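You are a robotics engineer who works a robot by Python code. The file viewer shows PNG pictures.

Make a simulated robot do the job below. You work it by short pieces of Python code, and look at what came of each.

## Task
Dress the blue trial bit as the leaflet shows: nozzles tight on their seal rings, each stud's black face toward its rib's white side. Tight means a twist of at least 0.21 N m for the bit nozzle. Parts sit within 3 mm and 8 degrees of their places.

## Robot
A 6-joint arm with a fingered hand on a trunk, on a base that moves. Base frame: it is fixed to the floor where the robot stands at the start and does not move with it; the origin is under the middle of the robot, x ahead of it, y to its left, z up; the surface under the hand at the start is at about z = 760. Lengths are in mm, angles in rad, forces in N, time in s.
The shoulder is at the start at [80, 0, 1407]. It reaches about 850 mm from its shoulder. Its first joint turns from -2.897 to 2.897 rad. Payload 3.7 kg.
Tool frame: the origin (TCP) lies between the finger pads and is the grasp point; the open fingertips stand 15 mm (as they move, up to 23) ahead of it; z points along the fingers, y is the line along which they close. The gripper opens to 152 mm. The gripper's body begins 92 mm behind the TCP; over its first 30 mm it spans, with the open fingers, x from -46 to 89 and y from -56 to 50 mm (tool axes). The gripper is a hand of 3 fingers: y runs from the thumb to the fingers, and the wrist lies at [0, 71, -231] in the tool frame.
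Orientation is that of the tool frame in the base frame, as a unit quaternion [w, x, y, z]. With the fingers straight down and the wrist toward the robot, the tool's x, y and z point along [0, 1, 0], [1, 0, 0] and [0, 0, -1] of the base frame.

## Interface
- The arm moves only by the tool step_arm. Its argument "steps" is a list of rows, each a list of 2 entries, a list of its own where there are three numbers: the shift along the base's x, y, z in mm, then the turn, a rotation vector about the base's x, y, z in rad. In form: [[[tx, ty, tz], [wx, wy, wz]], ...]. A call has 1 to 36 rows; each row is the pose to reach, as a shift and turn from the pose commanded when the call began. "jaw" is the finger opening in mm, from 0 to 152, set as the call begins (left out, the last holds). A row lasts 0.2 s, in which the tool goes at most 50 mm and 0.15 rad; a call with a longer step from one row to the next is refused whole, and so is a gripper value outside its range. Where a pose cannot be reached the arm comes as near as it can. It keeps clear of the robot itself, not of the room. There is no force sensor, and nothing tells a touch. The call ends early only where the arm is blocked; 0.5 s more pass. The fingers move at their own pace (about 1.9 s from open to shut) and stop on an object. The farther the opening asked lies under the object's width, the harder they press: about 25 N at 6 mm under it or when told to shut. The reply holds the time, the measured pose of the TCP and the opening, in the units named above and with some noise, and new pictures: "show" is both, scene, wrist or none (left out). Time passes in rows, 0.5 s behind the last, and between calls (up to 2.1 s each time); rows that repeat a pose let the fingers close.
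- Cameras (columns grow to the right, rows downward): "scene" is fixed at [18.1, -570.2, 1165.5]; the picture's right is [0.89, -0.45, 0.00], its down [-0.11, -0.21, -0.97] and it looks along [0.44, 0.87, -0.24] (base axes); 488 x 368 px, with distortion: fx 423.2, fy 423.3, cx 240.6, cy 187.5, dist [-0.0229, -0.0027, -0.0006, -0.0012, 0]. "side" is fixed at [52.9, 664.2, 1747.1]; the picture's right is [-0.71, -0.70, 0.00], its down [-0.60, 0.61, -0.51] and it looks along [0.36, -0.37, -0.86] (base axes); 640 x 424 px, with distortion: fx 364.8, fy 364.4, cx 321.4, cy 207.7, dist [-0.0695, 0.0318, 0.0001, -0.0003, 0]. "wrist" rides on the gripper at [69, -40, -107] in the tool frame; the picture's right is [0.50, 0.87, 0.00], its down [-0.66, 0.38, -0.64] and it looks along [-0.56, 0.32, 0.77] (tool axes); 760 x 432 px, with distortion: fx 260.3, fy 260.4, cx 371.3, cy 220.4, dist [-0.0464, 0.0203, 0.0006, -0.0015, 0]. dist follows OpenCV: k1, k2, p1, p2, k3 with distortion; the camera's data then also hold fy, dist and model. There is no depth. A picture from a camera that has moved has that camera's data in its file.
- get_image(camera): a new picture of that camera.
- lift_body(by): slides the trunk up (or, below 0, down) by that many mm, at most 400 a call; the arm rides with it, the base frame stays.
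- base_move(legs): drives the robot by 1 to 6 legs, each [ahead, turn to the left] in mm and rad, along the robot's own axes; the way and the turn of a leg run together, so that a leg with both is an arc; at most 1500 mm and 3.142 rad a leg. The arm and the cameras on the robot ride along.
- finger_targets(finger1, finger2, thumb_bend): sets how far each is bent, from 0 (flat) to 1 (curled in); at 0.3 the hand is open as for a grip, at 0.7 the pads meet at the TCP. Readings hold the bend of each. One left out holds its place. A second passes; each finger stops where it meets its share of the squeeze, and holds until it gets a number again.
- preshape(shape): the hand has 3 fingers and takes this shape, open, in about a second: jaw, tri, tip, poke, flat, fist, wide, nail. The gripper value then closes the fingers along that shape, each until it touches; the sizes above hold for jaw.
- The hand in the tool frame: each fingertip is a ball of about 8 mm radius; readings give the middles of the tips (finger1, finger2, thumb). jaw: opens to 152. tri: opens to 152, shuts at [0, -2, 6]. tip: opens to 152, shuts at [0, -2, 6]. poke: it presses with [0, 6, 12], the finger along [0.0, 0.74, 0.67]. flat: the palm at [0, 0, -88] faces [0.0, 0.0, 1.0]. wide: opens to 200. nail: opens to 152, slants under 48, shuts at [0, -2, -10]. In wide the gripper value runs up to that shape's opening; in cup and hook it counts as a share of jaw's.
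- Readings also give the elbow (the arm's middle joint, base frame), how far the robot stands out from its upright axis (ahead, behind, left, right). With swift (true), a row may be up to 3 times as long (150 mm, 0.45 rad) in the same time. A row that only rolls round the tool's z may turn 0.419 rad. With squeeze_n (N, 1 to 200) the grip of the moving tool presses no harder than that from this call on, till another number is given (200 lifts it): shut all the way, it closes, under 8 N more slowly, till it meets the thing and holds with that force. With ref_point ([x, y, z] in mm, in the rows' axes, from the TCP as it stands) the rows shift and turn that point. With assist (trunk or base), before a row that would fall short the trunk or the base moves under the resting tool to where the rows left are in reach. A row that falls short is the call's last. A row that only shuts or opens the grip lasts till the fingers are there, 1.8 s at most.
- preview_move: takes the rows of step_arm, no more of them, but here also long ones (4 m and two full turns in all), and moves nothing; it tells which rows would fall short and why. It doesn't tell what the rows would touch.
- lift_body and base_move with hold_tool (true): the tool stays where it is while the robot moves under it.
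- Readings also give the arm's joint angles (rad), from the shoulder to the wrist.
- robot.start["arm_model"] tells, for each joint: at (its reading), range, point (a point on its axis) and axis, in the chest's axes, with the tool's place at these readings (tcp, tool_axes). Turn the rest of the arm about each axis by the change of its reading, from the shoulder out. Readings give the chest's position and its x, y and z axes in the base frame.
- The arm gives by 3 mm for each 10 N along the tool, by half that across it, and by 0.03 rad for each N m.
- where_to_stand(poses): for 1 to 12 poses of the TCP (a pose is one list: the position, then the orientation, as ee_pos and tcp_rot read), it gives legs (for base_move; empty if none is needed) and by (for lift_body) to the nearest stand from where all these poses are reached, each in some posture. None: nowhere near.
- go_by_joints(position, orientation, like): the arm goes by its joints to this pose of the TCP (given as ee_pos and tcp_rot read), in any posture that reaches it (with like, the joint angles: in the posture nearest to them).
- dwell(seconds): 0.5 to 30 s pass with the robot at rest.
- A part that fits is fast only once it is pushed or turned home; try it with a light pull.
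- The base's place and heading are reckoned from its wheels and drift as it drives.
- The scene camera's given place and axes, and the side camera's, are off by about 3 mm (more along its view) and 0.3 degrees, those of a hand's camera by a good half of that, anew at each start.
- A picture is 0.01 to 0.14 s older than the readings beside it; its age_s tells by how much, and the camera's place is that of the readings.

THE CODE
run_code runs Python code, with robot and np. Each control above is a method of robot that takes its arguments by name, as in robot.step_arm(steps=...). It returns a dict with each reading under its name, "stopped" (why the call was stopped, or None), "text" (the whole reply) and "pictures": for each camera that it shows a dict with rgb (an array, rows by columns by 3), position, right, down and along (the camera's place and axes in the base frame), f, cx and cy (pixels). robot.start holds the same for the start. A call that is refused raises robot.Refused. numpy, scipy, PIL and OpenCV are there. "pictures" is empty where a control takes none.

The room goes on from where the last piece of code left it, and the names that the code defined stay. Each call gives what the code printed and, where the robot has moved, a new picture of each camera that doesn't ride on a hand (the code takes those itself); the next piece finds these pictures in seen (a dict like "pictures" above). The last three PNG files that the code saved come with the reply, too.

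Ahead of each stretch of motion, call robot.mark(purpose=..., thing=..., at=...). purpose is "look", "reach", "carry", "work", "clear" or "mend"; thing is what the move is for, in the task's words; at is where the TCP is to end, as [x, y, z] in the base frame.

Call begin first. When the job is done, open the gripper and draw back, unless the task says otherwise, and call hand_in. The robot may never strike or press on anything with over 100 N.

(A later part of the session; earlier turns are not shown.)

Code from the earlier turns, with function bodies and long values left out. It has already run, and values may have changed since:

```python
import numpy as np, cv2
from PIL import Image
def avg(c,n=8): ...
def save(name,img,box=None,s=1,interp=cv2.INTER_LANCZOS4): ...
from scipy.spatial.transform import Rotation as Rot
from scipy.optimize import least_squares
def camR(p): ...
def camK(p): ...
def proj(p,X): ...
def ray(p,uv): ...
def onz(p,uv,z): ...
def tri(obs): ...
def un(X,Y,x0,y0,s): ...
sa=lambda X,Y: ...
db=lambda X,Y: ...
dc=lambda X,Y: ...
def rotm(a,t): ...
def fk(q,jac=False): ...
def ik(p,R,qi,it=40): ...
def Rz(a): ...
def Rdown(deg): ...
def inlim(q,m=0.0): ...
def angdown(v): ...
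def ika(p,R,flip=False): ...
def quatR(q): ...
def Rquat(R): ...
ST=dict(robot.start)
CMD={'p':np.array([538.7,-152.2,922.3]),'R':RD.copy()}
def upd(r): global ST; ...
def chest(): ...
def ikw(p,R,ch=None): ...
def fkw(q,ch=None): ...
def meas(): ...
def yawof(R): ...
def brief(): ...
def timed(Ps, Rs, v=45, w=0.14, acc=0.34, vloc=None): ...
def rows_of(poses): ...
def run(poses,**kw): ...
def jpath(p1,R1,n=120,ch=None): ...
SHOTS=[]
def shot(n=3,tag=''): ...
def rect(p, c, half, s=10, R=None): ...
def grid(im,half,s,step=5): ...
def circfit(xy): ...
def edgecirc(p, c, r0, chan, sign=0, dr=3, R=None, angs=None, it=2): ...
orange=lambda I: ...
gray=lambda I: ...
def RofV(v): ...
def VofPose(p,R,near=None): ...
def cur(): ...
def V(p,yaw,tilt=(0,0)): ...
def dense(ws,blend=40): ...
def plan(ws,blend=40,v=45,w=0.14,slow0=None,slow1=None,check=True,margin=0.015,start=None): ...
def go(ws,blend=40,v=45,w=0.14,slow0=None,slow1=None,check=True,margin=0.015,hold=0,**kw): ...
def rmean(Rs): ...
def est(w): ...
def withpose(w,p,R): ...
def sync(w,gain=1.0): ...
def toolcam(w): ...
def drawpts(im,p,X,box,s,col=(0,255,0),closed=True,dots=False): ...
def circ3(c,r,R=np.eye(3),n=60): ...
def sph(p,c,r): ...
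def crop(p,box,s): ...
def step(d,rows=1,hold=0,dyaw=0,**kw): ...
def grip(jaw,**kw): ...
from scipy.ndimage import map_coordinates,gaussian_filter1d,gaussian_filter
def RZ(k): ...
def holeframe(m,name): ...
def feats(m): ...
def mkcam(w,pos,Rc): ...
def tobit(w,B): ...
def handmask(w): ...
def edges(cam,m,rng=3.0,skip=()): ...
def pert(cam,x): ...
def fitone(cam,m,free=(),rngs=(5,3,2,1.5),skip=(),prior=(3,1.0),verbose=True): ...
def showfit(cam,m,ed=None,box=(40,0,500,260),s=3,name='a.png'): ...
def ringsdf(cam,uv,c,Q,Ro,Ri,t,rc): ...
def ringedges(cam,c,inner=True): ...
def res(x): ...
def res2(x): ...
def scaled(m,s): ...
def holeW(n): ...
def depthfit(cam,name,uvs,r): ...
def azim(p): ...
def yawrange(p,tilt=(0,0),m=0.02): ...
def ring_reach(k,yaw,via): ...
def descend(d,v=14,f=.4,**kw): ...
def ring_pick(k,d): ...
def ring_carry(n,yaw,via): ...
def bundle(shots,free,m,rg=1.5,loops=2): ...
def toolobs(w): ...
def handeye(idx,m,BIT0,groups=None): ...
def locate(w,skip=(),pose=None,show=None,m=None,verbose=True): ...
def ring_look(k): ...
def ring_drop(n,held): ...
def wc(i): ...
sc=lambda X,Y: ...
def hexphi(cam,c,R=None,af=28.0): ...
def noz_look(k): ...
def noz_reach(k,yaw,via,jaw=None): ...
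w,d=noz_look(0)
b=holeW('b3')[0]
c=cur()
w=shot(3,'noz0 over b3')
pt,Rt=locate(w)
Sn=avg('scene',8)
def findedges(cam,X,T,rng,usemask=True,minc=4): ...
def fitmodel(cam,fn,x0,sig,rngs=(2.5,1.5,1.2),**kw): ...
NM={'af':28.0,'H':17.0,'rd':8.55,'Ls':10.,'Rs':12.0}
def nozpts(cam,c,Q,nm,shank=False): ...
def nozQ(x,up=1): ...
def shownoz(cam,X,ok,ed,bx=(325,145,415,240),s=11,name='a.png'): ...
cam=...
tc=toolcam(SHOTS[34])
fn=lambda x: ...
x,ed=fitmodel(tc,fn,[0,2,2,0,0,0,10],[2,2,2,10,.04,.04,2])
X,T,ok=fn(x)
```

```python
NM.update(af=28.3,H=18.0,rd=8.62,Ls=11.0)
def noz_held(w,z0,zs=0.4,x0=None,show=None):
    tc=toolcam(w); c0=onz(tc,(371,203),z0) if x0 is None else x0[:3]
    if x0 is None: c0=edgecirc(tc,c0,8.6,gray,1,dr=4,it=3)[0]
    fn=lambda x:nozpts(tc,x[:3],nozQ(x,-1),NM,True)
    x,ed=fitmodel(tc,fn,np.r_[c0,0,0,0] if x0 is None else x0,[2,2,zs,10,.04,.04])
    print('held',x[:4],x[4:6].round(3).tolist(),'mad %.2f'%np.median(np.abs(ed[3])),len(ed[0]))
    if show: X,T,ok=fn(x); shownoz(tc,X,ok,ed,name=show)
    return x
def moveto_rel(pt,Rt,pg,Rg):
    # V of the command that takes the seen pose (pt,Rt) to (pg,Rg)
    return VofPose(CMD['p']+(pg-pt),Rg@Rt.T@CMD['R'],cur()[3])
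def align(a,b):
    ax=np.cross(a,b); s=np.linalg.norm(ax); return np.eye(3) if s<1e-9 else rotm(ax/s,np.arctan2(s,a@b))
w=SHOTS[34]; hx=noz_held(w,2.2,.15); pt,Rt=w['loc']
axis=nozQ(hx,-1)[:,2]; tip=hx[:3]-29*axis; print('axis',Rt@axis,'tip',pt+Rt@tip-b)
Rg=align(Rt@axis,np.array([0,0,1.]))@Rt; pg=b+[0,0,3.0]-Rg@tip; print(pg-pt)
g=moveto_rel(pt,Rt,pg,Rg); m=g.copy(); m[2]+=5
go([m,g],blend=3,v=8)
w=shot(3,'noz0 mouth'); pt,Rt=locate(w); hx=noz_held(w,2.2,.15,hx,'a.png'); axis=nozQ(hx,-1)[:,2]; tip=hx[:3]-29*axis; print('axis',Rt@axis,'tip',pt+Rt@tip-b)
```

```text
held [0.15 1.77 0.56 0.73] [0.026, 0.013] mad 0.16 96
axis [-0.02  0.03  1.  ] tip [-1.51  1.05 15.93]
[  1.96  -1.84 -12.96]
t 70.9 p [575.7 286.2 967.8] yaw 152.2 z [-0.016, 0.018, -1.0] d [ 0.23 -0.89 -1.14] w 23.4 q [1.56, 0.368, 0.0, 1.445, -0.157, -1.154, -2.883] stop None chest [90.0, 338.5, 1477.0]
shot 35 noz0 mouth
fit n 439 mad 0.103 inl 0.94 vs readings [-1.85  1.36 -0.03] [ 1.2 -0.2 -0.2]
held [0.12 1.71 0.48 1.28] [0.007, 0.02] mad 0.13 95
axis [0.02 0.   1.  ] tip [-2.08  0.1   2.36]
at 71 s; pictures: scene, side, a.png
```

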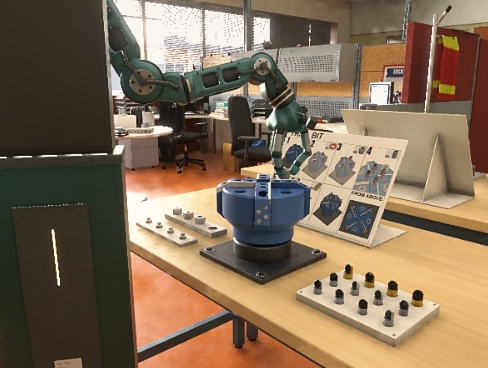

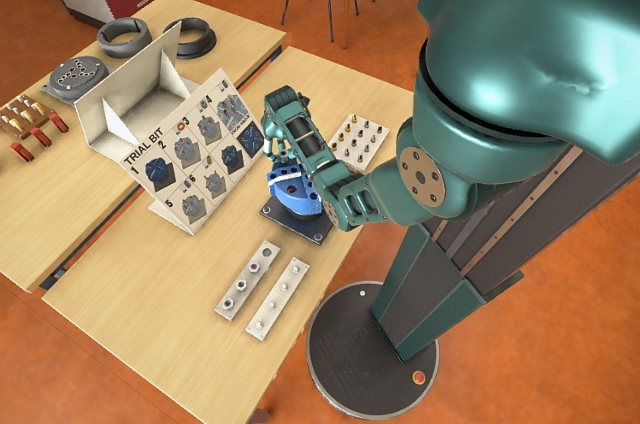

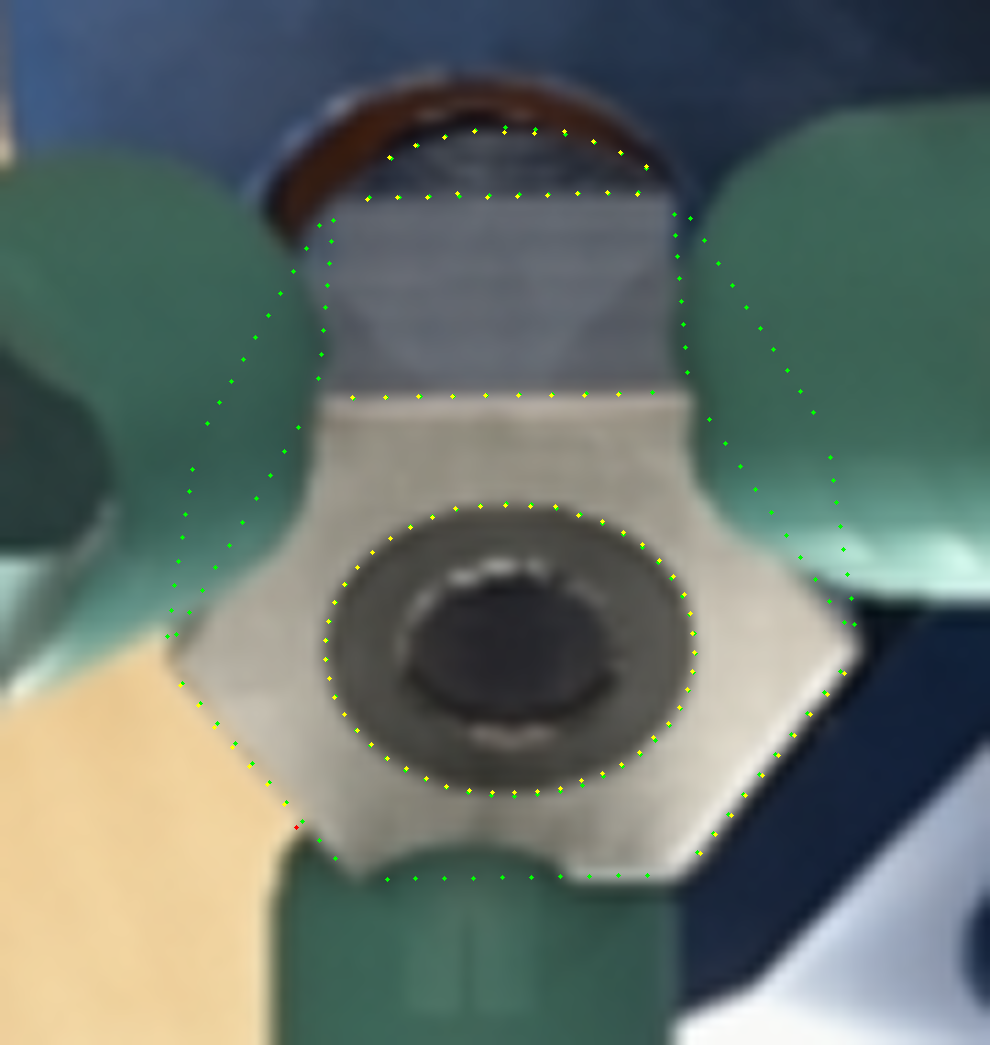

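```python
def fitmodel(cam,fn,x0,sig,rngs=(2.5,1.5,1.2),wp=.6,**kw):
    x0=np.array(x0,float); x=x0.copy(); sig=np.array(sig,float)
    rob=lambda e:np.sign(e)*.35*np.sqrt(np.log1p((e/.35)**2))
    for rg in rngs:
        X,T,ok=fn(x); idx,pt,n=findedges(cam,X,T,rg,**kw); k=ok[idx]; idx,pt,n=idx[k],pt[k],n[k]
        E=lambda y:((proj(cam,fn(x0+y*sig)[0][idx])-pt)*n).sum(1)
        r=least_squares(lambda y:np.r_[rob(E(y)),wp*y],(x-x0)/sig); x=x0+r.x*sig
    return x,(idx,pt,n,E(r.x))
def noz_held(w,z0,zs=0.15,show=None,t0=(0,0),ts=.02):
    tc=toolcam(w); c0=edgecirc(tc,onz(tc,(371,203),z0),8.6,gray,1,dr=4,it=3)[0]
    fn=lambda x:nozpts(tc,x[:3],nozQ(x,-1),NM,True)
    x,ed=fitmodel(tc,fn,np.r_[c0,0,t0],[2,2,zs,10,ts,ts])
    print('held',x[:4],x[4:6].round(3).tolist(),'mad %.2f'%np.median(np.abs(ed[3])),len(ed[0]))
    if show: X,T,ok=fn(x); shownoz(tc,X,ok,ed,name=show)
    return x
def noz_state(w,b,z0,show=None):
    pt,Rt=w['loc'] if 'loc' in w else locate(w); hx=noz_held(w,z0,show=show); axis=nozQ(hx,-1)[:,2]; tip=hx[:3]-29*axis
    print('axis',(Rt@axis).round(3).tolist(),'top',pt+Rt@hx[:3]-b,'tip',pt+Rt@tip-b); return pt+Rt@tip-b,hx
for i in (33,34,35): noz_held(SHOTS[i],2.2)
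e,hx=noz_state(SHOTS[35],b,2.2)
step([-e[0]*.75,-e[1]*.75,0])
w=shot(3,'noz0 mouth'); e,hx=noz_state(w,b,2.2,'a.png')
```

```text
held [-0.52  2.48  2.13  2.29] [0.017, 0.013] mad 0.20 95
held [-0.71  2.27  2.07  0.66] [0.015, 0.019] mad 0.20 96
held [-0.76  2.2   2.07  0.67] [0.016, 0.015] mad 0.20 96
held [-0.76  2.2   2.07  0.67] [0.016, 0.015] mad 0.20 96
axis [0.008, 0.001, 1.0] top [-1.58  1.17 29.79] tip [-1.81  1.13  0.79]
t 71.6 p [577.4 285.7 969.6] yaw 152.2 z [-0.016, 0.018, -1.0] d [ 0.57 -0.54  0.66] w 23.4 q [1.56, 0.375, 0.0, 1.436, -0.157, -1.152, -2.883] stop None chest [90.1, 338.5, 1477.0]
shot 36 noz0 mouth
fit n 427 mad 0.101 inl 0.95 vs readings [-1.31  1.32 -0.68] [ 0.9 -0.   0.1]
held [-0.76  2.24  2.07  0.77] [0.012, 0.016] mad 0.22 93
axis [0.011, 0.0, 1.0] top [ 0.61  0.21 30.54] tip [0.29 0.2  1.54]
at 72 s; pictures: scene, side, a.png
```

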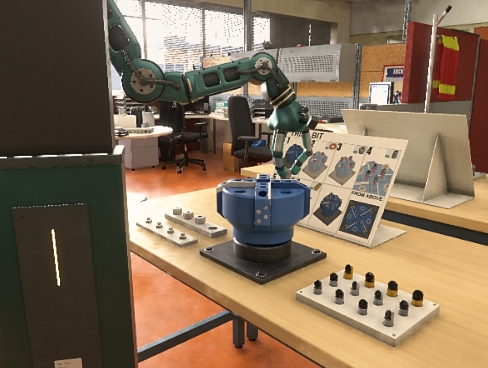

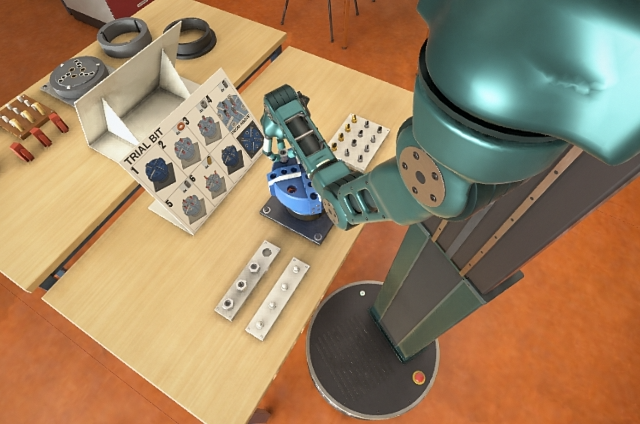

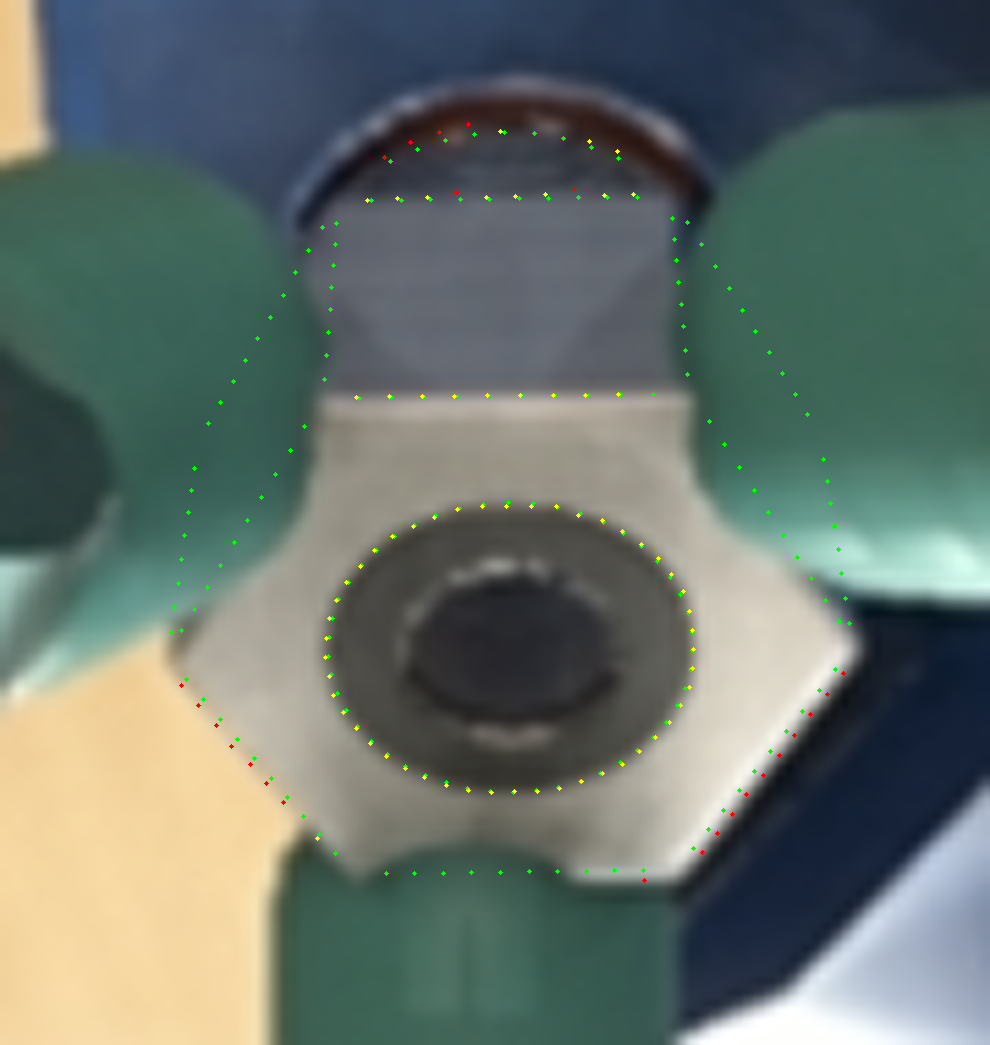

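```python
step([-0.2,0,-6],rows=3)
w=shot(3,'noz0 in'); e,hx=noz_state(w,b,2.2,'a.png'); print(w['loc'][0]-CMD['p'],SHOTS[-2]['loc'][0]-SHOTS[-2]['cmd'][0],ST['fingertips'])
```

```text
t 72.7 p [577.7 285.1 963.8] yaw 152.2 z [-0.016, 0.018, -1.0] d [ 1.07 -1.14  0.86] w 23.4 q [1.562, 0.372, 0.0, 1.422, -0.157, -1.134, -2.882] stop None chest [89.7, 338.9, 1477.0]
shot 37 noz0 in
fit n 401 mad 0.102 inl 0.93 vs readings [-1.93  1.03 -0.63] [ 1.6 -0.9  0.2]
held [-1.01  2.3   2.11  2.44] [0.007, 0.002] mad 0.22 90
axis [0.009, -0.014, 1.0] top [-0.3   0.51 25.34] tip [-0.57  0.93 -3.65]
[-1.83  1.19  0.36] [-1.06  1.14 -0.49] [[17.2, 10.0, 5.9], [-19.3, 10.6, 6.3], [0.5, -16.9, 6.5]]
at 73 s; pictures: scene, side, a.png
```

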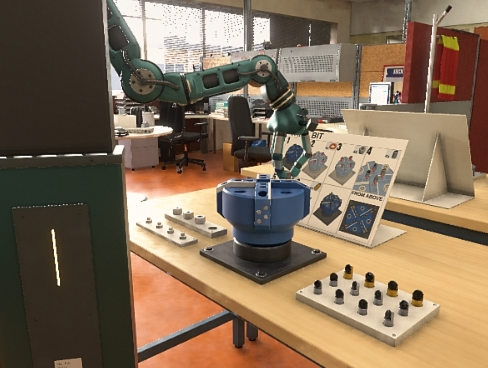

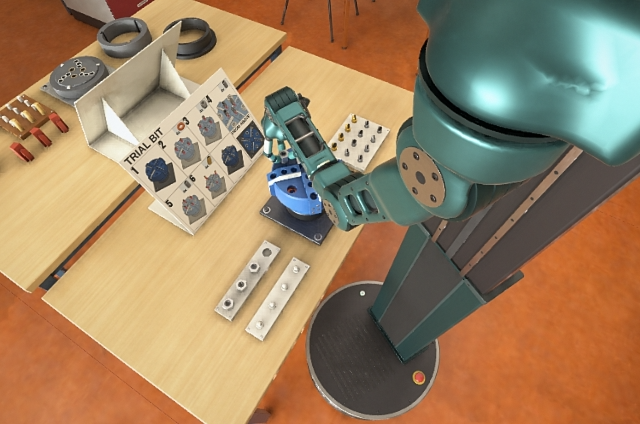

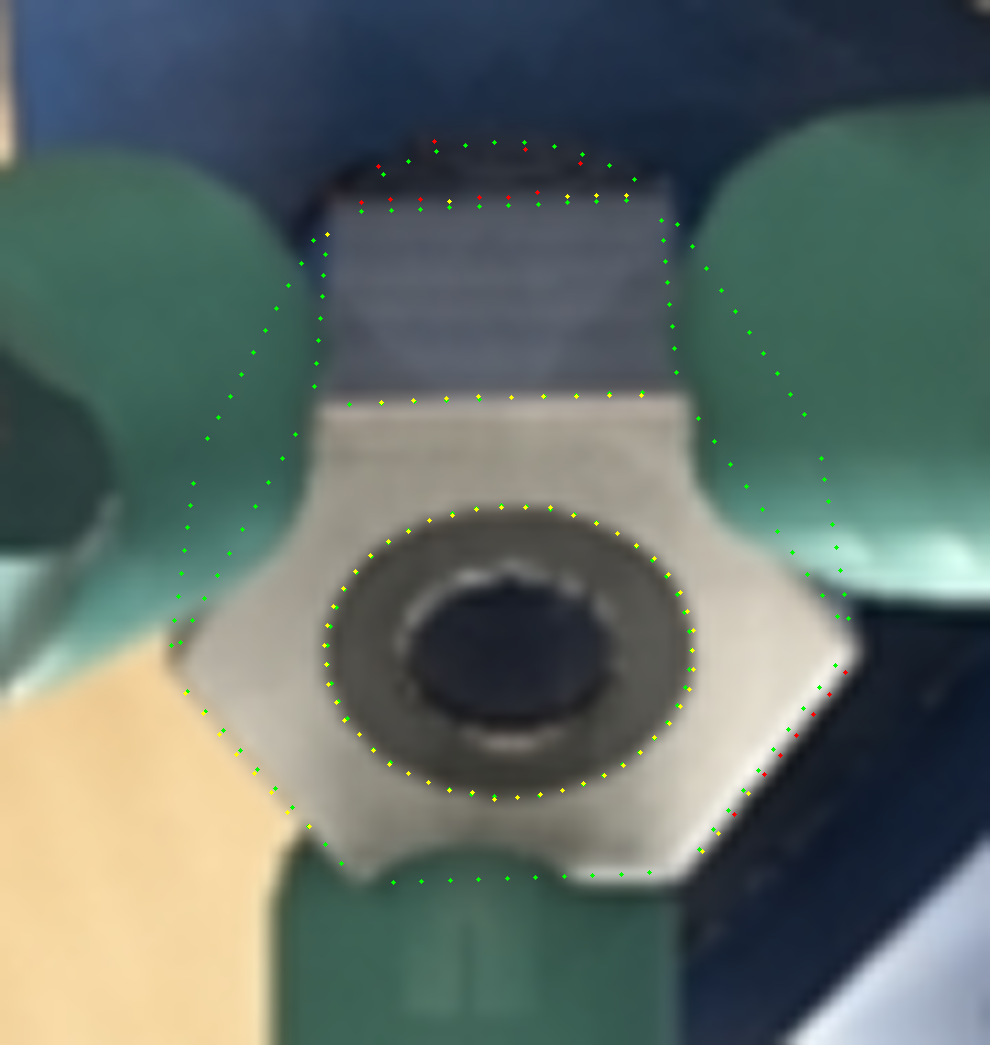

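```python
step([0.2,-0.3,-4],rows=2)
w=shot(3,'noz0 in'); e,hx=noz_state(w,b,2.2,'a.png'); print(w['loc'][0]-CMD['p'],ST['fingertips'])
```

```text
t 73.6 p [577.3 285.9 961.2] yaw 152.2 z [-0.013, 0.018, -1.0] d [ 0.47 -0.04  2.26] w 24.0 q [1.562, 0.372, 0.0, 1.41, -0.157, -1.121, -2.878] stop None chest [90.4, 339.6, 1478.2]
shot 38 noz0 in
fit n 400 mad 0.101 inl 0.90 vs readings [-1.89  1.48 -0.43] [ 2.1 -0.6 -0.3]
held [-1.29  2.51  2.12  1.64] [0.002, 0.0] mad 0.25 92
axis [0.01, -0.02, 1.0] top [-0.08  1.43 22.65] tip [-0.36  2.   -6.35]
[-1.76  2.07  1.66] [[17.2, 10.0, 5.9], [-18.2, 10.5, 5.1], [-0.7, -16.1, 5.3]]
at 74 s; pictures: scene, side, a.png
```

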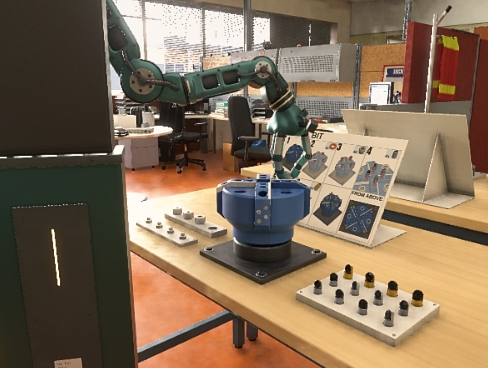

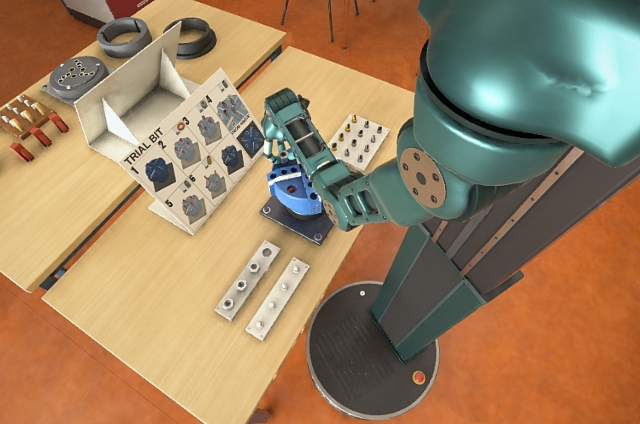

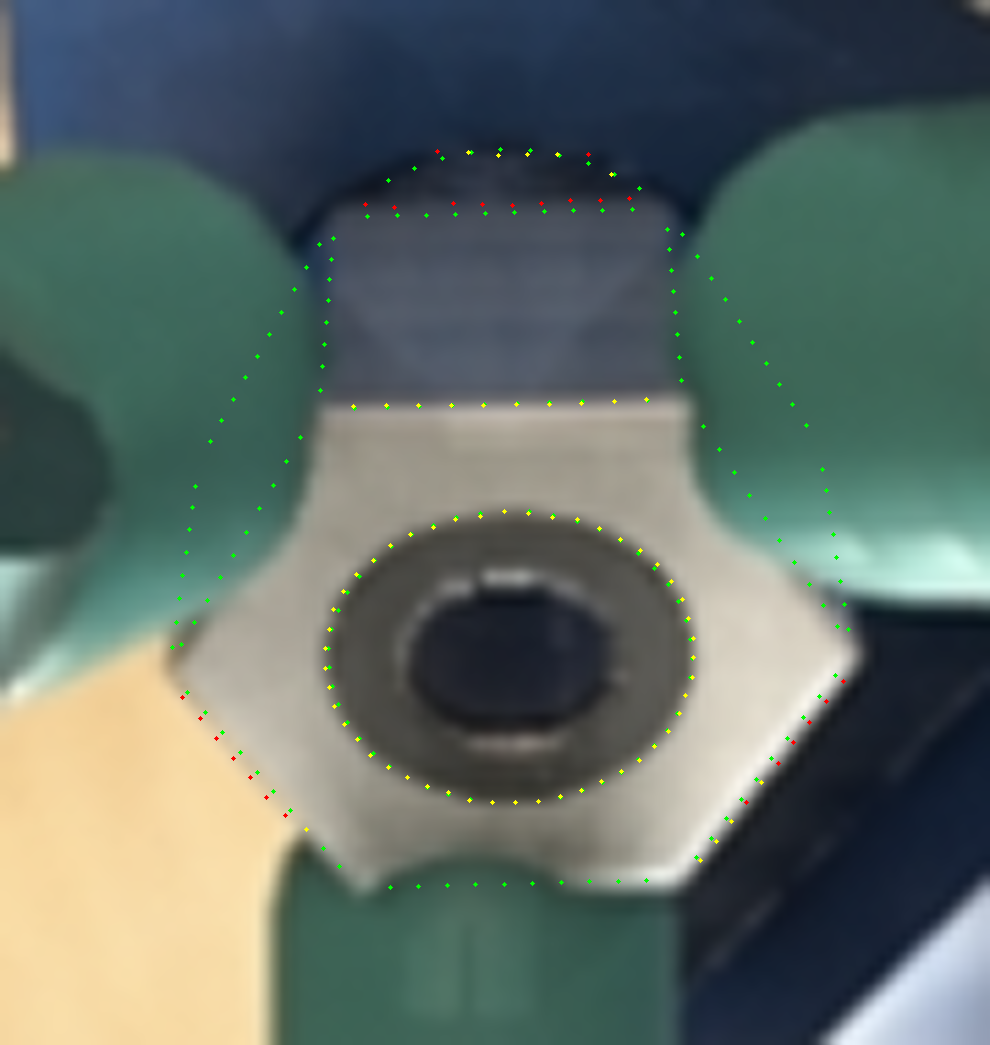

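```python
def twist(deg,piv,dz=0,dxy=(0,0),w=0.14,margin=0.01,dry=False,**kw):
    # turn about the vertical through the tool point piv; clockwise from above for deg>0
    p0,R0=CMD['p'].copy(),CMD['R'].copy(); c=p0+R0@np.array(piv,float); Ps=[];Rs=[]; y0=cur()[3]
    for s in np.linspace(0,1,150):
        Q=Rz(-np.radians(deg)*s); Ps.append(c+Q@(p0-c)+s*np.r_[dxy,dz]); Rs.append(Q@R0)
    poses=timed(Ps,Rs,45,w,acc=.5)
    for p,R in poses:
        q=ikw(p,R); assert q is not None and inlim(q,margin),('limit',yawof(R),q)
    if dry: return poses
    r=run(poses,**kw); CMD['yaw']=y0-deg; brief(); return r
def noz_world(w,n,h0,phi0=None,show=None):
    # nozzle standing on the bore's axis: height of its top over the surface and corner azimuth
    pt,Rt=w['loc'] if 'loc' in w else locate(w); cam=withpose(w,pt,Rt); cam['mask']=w['mask']; b=holeW(n)[0]
    c=edgecirc(cam,b+[0,0,h0],8.6,gray,1,dr=4,it=3)[0]; d=ray(cam,proj(cam,c))
    t=((b-cam['position'])[:2]@d[:2])/(d[:2]@d[:2]); X=cam['position']+t*d
    ph=hexphi(cam,X)[0] if phi0 is None else phi0
    fn=lambda x:nozpts(cam,x[:3],nozQ(x),NM)
    x,ed=fitmodel(cam,fn,np.r_[X,ph,0,0],[.5,.5,.7,8,.003,.003])
    print('nozzle: h by axis %.2f, side %.2f; fit'%(X[2]-b[2],np.linalg.norm((X-b)[:2])),x[:3]-b,'phi %.1f'%(x[3]%60),'yaw %.1f'%yawof(Rt),'phi-yaw-30: %.1f'%((x[3]-yawof(Rt))%60-30),'tcp h %.1f'%(pt[2]-b[2]),'tcp off',(pt-b)[:2],'loc-cmd',pt-w['cmd'][0])
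    if show: X_,T,ok=fn(x); shownoz(cam,X_,ok,ed,name=show)
    return X[2]-b[2],x[3]%60
noz_world(SHOTS[38],'b3',23)
robot.mark(purpose='work',thing='bit nozzle',at=[float(x) for x in b+[0,0,24]])
twist(120,[-1.0,2.3,2],dz=-0.7,dxy=(-0.7,0.3))
w=shot(3,'noz0 stroke1'); noz_world(w,'b3',22,show='a.png'); print(ST['fingertips'])
```

```text
nozzle: h by axis 24.47, side 0.00; fit [-0.01 -0.05 24.65] phi 3.5 yaw 152.2 phi-yaw-30: 1.4 tcp h 24.7 tcp off [ 1.56 -0.93] loc-cmd [-1.76  2.07  1.66]
t 77.5 p [572.5 288.6 959. ] yaw 32.0 z [0.023, 0.005, -1.0] d [0.5  0.71 0.76] w 24.0 q [1.494, 0.81, 0.0, 0.606, -0.468, -1.909, -0.778] stop None chest [90.2, 339.9, 1478.2]
shot 39 noz0 stroke1
fit n 339 mad 0.135 inl 0.91 vs readings [-0.17 -1.22  0.54] [-1.8  0.3 -1.7]
nozzle: h by axis 24.10, side 0.17; fit [ 0.01 -0.17 24.  ] phi 3.6 yaw 31.9 phi-yaw-30: 1.7 tcp h 24.1 tcp off [-1.55 -1.41] loc-cmd [-0.04 -0.36  1.72]
[[17.2, 10.0, 5.9], [-18.2, 10.5, 5.1], [-0.7, -16.1, 5.3]]
at 77 s; pictures: scene, side, a.png
```

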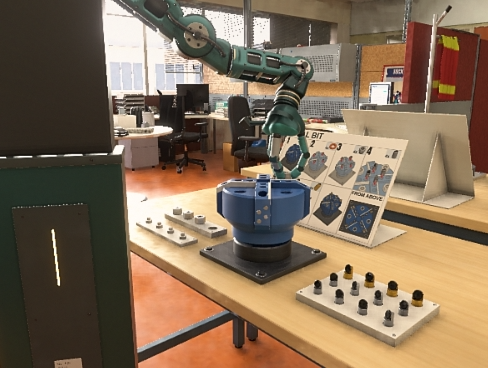

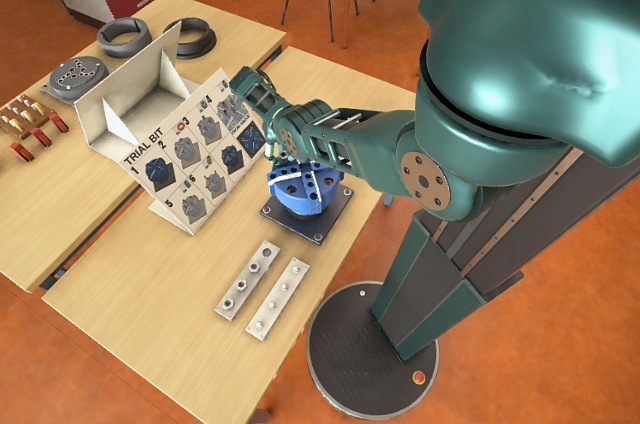

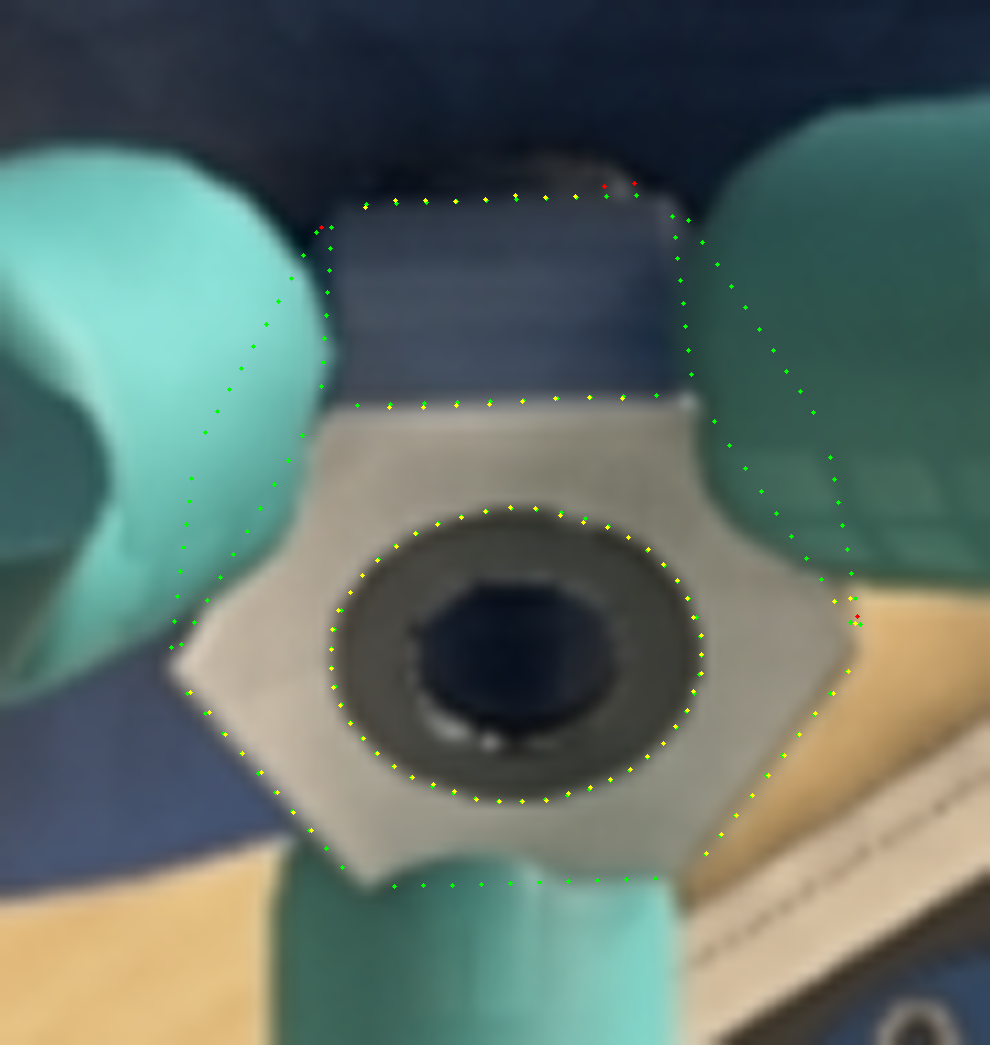

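```python
def regrip_move(n,yaw,h,off=None,jaw=33,rise=9):
    b=holeW(n)[0]; c=cur(); off=np.zeros(3) if off is None else np.array(off,float)
    tg=b+[0,0,h]-off; up=max(c[2],tg[2])+rise
    a=c.copy(); a[2]=up; a[:2]=(c[:2]+tg[:2])/2; a[3]=c[3]+4*np.sign(yaw-c[3])
    e=V([tg[0],tg[1],up],yaw-3*np.sign(yaw-c[3]))
    poses,end=plan([a,e,V(tg,yaw)],blend=[4,4],v=12,w=.147,margin=.005)
    run([(CMD['p'].copy(),CMD['R'].copy())]+poses,jaw=jaw); CMD['yaw']=end[3]; brief()
regrip_move('b3',153,24.0,off=(-1.6,1.0,0))
w=shot(3,'noz0 regrip'); noz_world(w,'b3',24,show='a.png'); print(ST['fingertips'])
```

```text
t 82.4 p [575.8 287.2 961. ] yaw 152.9 z [0.001, -0.006, -1.0] d [ 0.69 -0.74  1.1 ] w 33.9 q [1.552, 0.349, 0.0, 1.438, -0.176, -1.108, -2.885] stop None chest [90.8, 340.4, 1478.3]
shot 40 noz0 regrip
fit n 385 mad 0.101 inl 0.95 vs readings [-2.85  0.44 -0.45] [ 1.6  1.4 -0.3]
nozzle: h by axis 23.96, side 0.02; fit [ 0.03 -0.07 24.17] phi 3.5 yaw 152.9 phi-yaw-30: 0.6 tcp h 23.8 tcp off [-0.54 -0.66] loc-cmd [-2.14  0.34 -0.19]
[[20.5, 11.7, 5.7], [-20.8, 11.8, 6.4], [-0.1, -24.4, 6.1]]
at 82 s; pictures: scene, side, a.png
```

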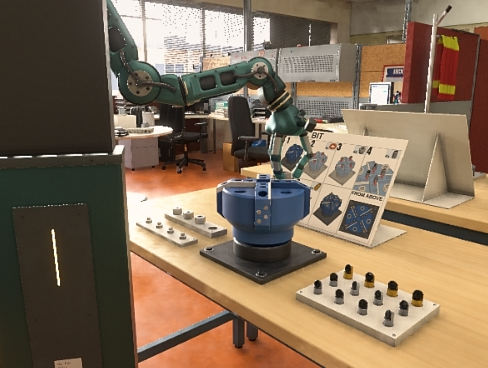

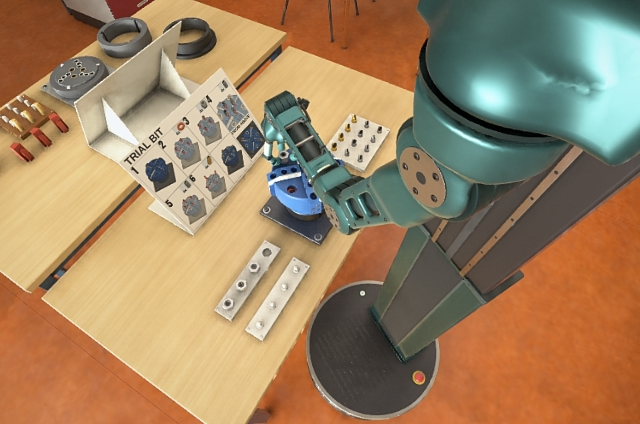

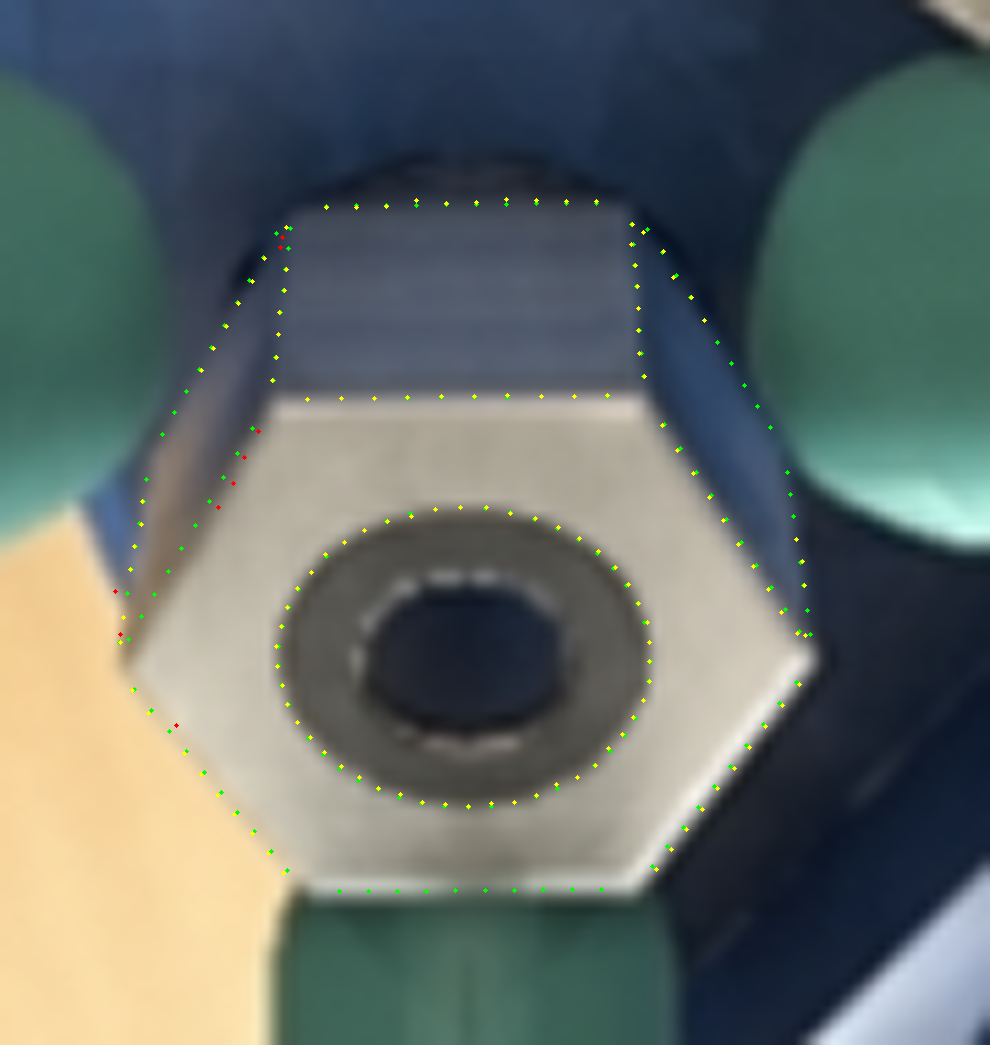

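```python
def stroke(n,deg,dz,sq=20,show='a.png',dxy=(0,0),h0=23):
    w=SHOTS[-1]; pt,Rt=w['loc']; b=holeW(n)[0]; piv=Rt.T@(b+[0,0,22]-pt)
    grip(0,squeeze_n=sq)
    twist(deg,piv,dz=dz,dxy=dxy,w=.147,margin=.005)
    w=shot(3,'stroke '+n); r=noz_world(w,n,h0,show=show); print(ST['fingertips']); return r
stroke('b3',120,-0.6,dxy=(-1.2,0.3))
```

```text
t 83.6 p [574.2 287.2 958.4] yaw 152.9 z [0.001, -0.006, -1.0] d [-0.91 -0.74 -1.5 ] w 26.4 q [1.55, 0.349, 0.0, 1.436, -0.176, -1.107, -2.882] stop None chest [90.9, 340.6, 1478.3]
tips [[16.0, 9.0, 5.2], [-17.8, 10.0, 5.1], [0.3, -19.4, 5.1]] [0.65, 0.64, 0.63]
t 87.3 p [573.5 289.3 958.7] yaw 32.9 z [-0.005, -0.002, -1.0] d [-0.64 -0.41 -0.6 ] w 25.3 q [1.484, 0.878, 0.0, 0.45, -0.471, -1.854, -0.756] stop None chest [92.0, 340.3, 1477.2]
shot 41 stroke b3
fit n 332 mad 0.150 inl 0.92 vs readings [ 0.31 -0.74 -0.33] [-0.5  1.6  0.1]
nozzle: h by axis 23.59, side 0.15; fit [ 0.12 -0.2  23.33] phi 4.1 yaw 33.0 phi-yaw-30: 1.2 tcp h 22.8 tcp off [0.26 0.34] loc-cmd [-0.37 -0.43 -0.63]
[[16.0, 9.0, 5.2], [-17.5, 9.9, 5.6], [-0.3, -17.6, 5.0]]
at 87 s; pictures: scene, side, a.png
```

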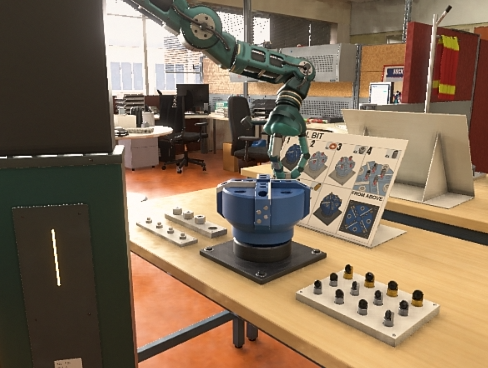

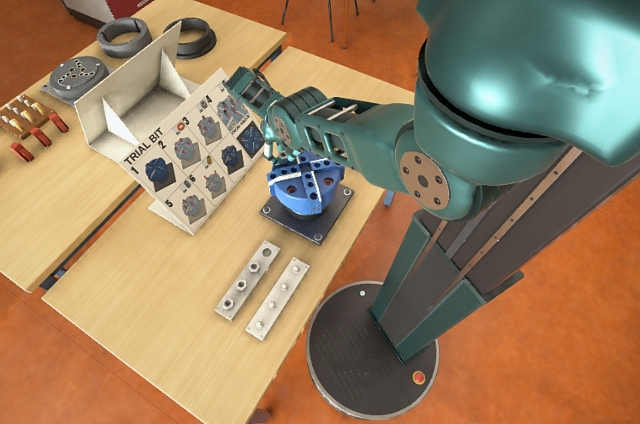

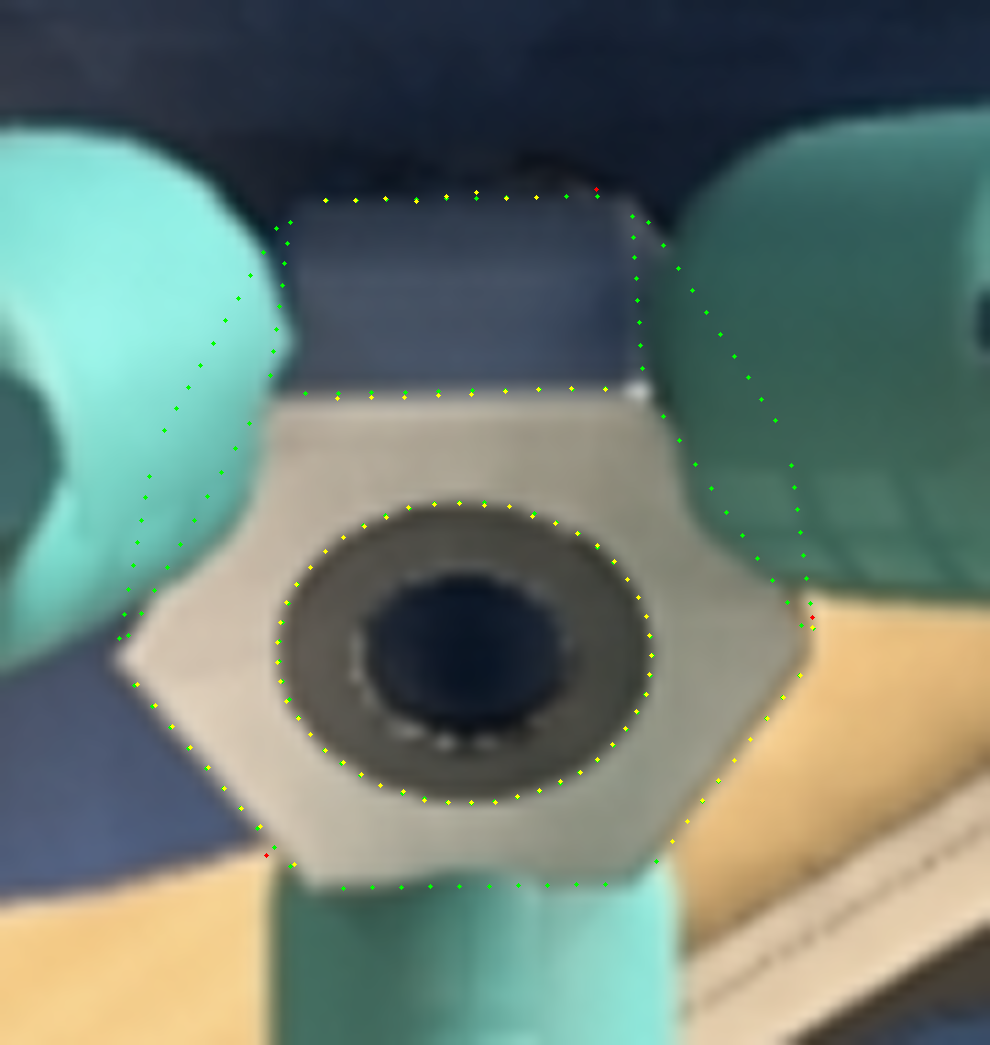

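```python
regrip_move('b3',153.5,23.6,off=(-2.0,0.6,-0.3))
w=shot(3,'noz0 regrip'); noz_world(w,'b3',23.4)
stroke('b3',120,-0.3,dxy=(-1.2,0.3))
```

```text
t 92.1 p [575.4 287.8 958.6] yaw 153.8 z [-0.005, -0.01, -1.0] d [-0.11 -0.54 -1.2 ] w 33.7 q [1.548, 0.353, 0.0, 1.429, -0.171, -1.105, -2.896] stop None chest [90.4, 338.5, 1477.0]
shot 42 noz0 regrip
fit n 397 mad 0.098 inl 0.91 vs readings [-0.95  0.74 -0.01] [ 2.2 -0.  -0.9]
nozzle: h by axis 23.40, side 0.03; fit [-0.08  0.2  23.25] phi 3.6 yaw 153.6 phi-yaw-30: -0.1 tcp h 22.8 tcp off [0.58 0.57] loc-cmd [-1.42  1.17 -1.14]
t 93.2 p [575.3 288.1 958.1] yaw 153.6 z [-0.004, -0.009, -1.0] d [-0.21 -0.24 -1.7 ] w 26.0 q [1.548, 0.353, 0.0, 1.429, -0.171, -1.103, -2.894] stop None chest [90.5, 338.7, 1476.9]
tips [[16.7, 9.5, 5.7], [-18.4, 10.0, 5.2], [0.1, -18.7, 5.0]] [0.64, 0.64, 0.64]
t 96.8 p [574.2 288.5 958.1] yaw 33.4 z [-0.008, -0.002, -1.0] d [ 0.27  1.21 -1.4 ] w 25.9 q [1.485, 0.887, 0.0, 0.429, -0.476, -1.838, -0.757] stop None chest [90.2, 339.7, 1477.5]
shot 43 stroke b3
fit n 345 mad 0.149 inl 0.92 vs readings [ 0.12 -1.22  0.08] [-0.7  0.  -0.4]
nozzle: h by axis 23.09, side 0.13; fit [ 0.14 -0.19 22.85] phi 3.7 yaw 33.5 phi-yaw-30: 0.2 tcp h 21.9 tcp off [ 0.47 -1.36] loc-cmd [ 0.05  0.29 -1.74]
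[[16.7, 9.5, 5.7], [-17.0, 10.1, 5.3], [0.1, -18.7, 5.0]]
at 97 s; pictures: scene, side, a.png
```

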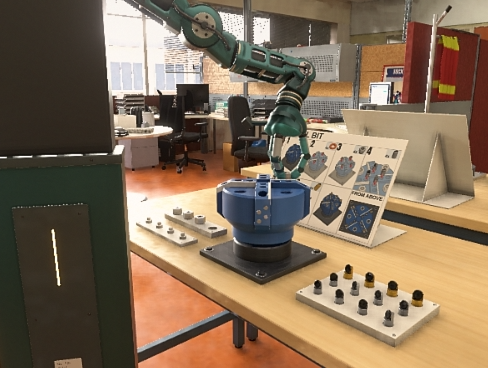

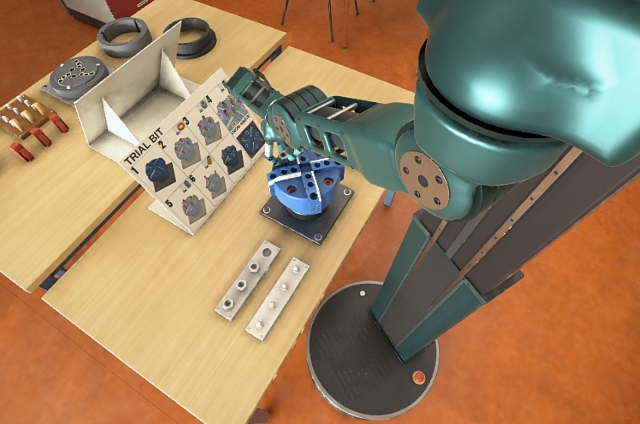

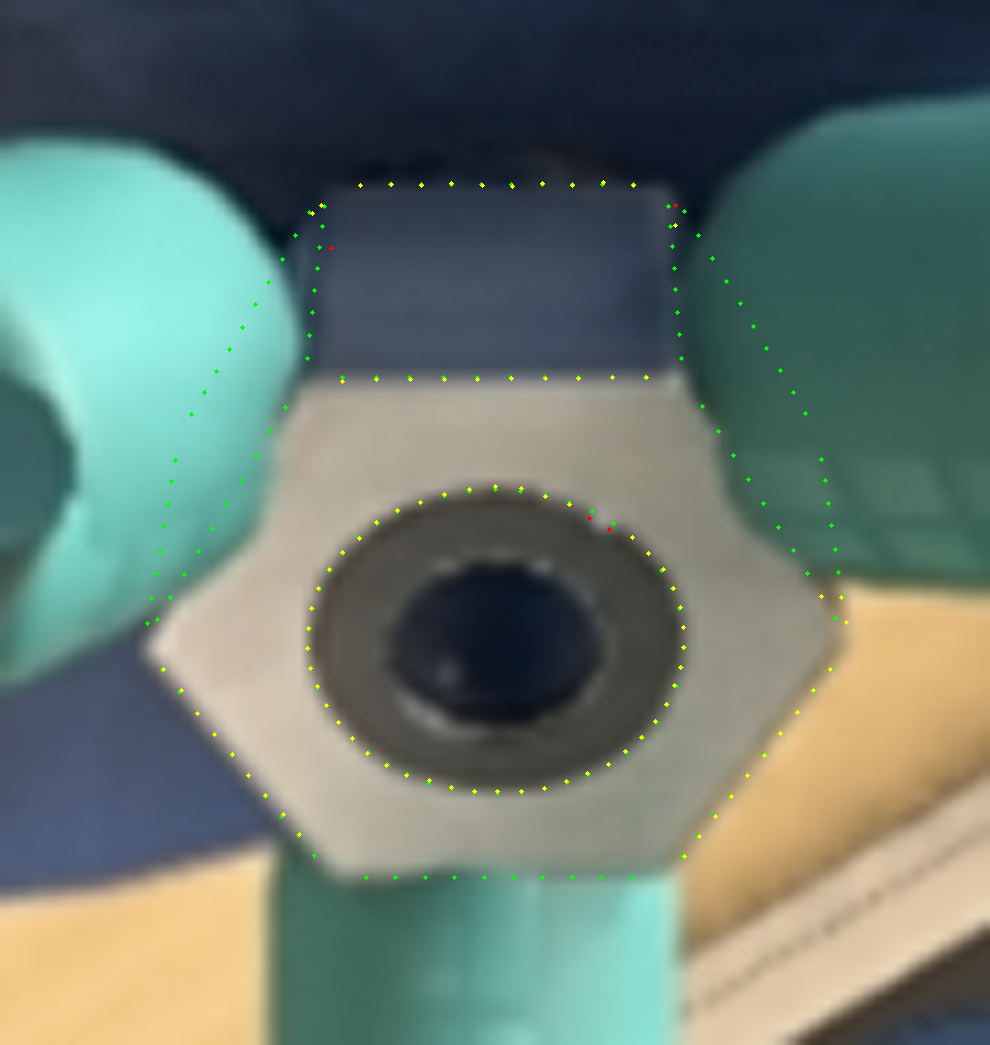

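```python
regrip_move('b3',153.5,23.4,off=(-1.6,0.9,-1.0))
w=shot(3,'noz0 regrip'); noz_world(w,'b3',22.8)
stroke('b3',120,-0.2,dxy=(-1.2,0.3),h0=22.3)
```

```text
t 101.6 p [575.  285.4 960.5] yaw 153.6 z [-0.006, -0.009, -1.0] d [-0.11 -2.64  0.2 ] w 32.5 q [1.55, 0.353, 0.0, 1.435, -0.171, -1.108, -2.897] stop None chest [90.5, 338.9, 1477.3]
shot 44 noz0 regrip
fit n 401 mad 0.101 inl 0.94 vs readings [-1.59  2.39 -0.6 ] [ 1.1  0.6 -0.2]
nozzle: h by axis 22.91, side 0.02; fit [-0.05  0.08 22.91] phi 4.2 yaw 153.6 phi-yaw-30: 0.6 tcp h 24.0 tcp off [ 0.19 -0.25] loc-cmd [-1.41  0.65 -0.35]
t 103.2 p [575.1 285.5 960.2] yaw 153.5 z [-0.006, -0.009, -1.0] d [-0.01 -2.54 -0.1 ] w 24.2 q [1.55, 0.351, 0.0, 1.438, -0.171, -1.11, -2.894] stop None chest [90.9, 338.0, 1476.4]
tips [[17.2, 10.2, 5.6], [-18.2, 11.0, 6.0], [0.4, -17.8, 6.5]] [0.64, 0.63, 0.64]
t 106.9 p [572.9 288.8 960.9] yaw 33.7 z [-0.001, 0.007, -1.0] d [-0.52  0.23  0.8 ] w 23.9 q [1.487, 0.846, 0.0, 0.524, -0.478, -1.881, -0.789] stop None chest [90.6, 339.7, 1477.7]
shot 45 stroke b3
fit n 335 mad 0.152 inl 0.91 vs readings [ 0.15 -0.8  -1.03] [-2.2  2.6 -1.9]
nozzle: h by axis 22.51, side 0.14; fit [ 0.09 -0.18 22.34] phi 4.1 yaw 33.6 phi-yaw-30: 0.5 tcp h 23.2 tcp off [-0.47 -0.72] loc-cmd [-0.37 -0.35 -1.04]
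[[16.6, 10.4, 5.6], [-17.4, 10.2, 5.9], [-0.4, -16.8, 4.8]]
at 107 s; pictures: scene, side, a.png
```

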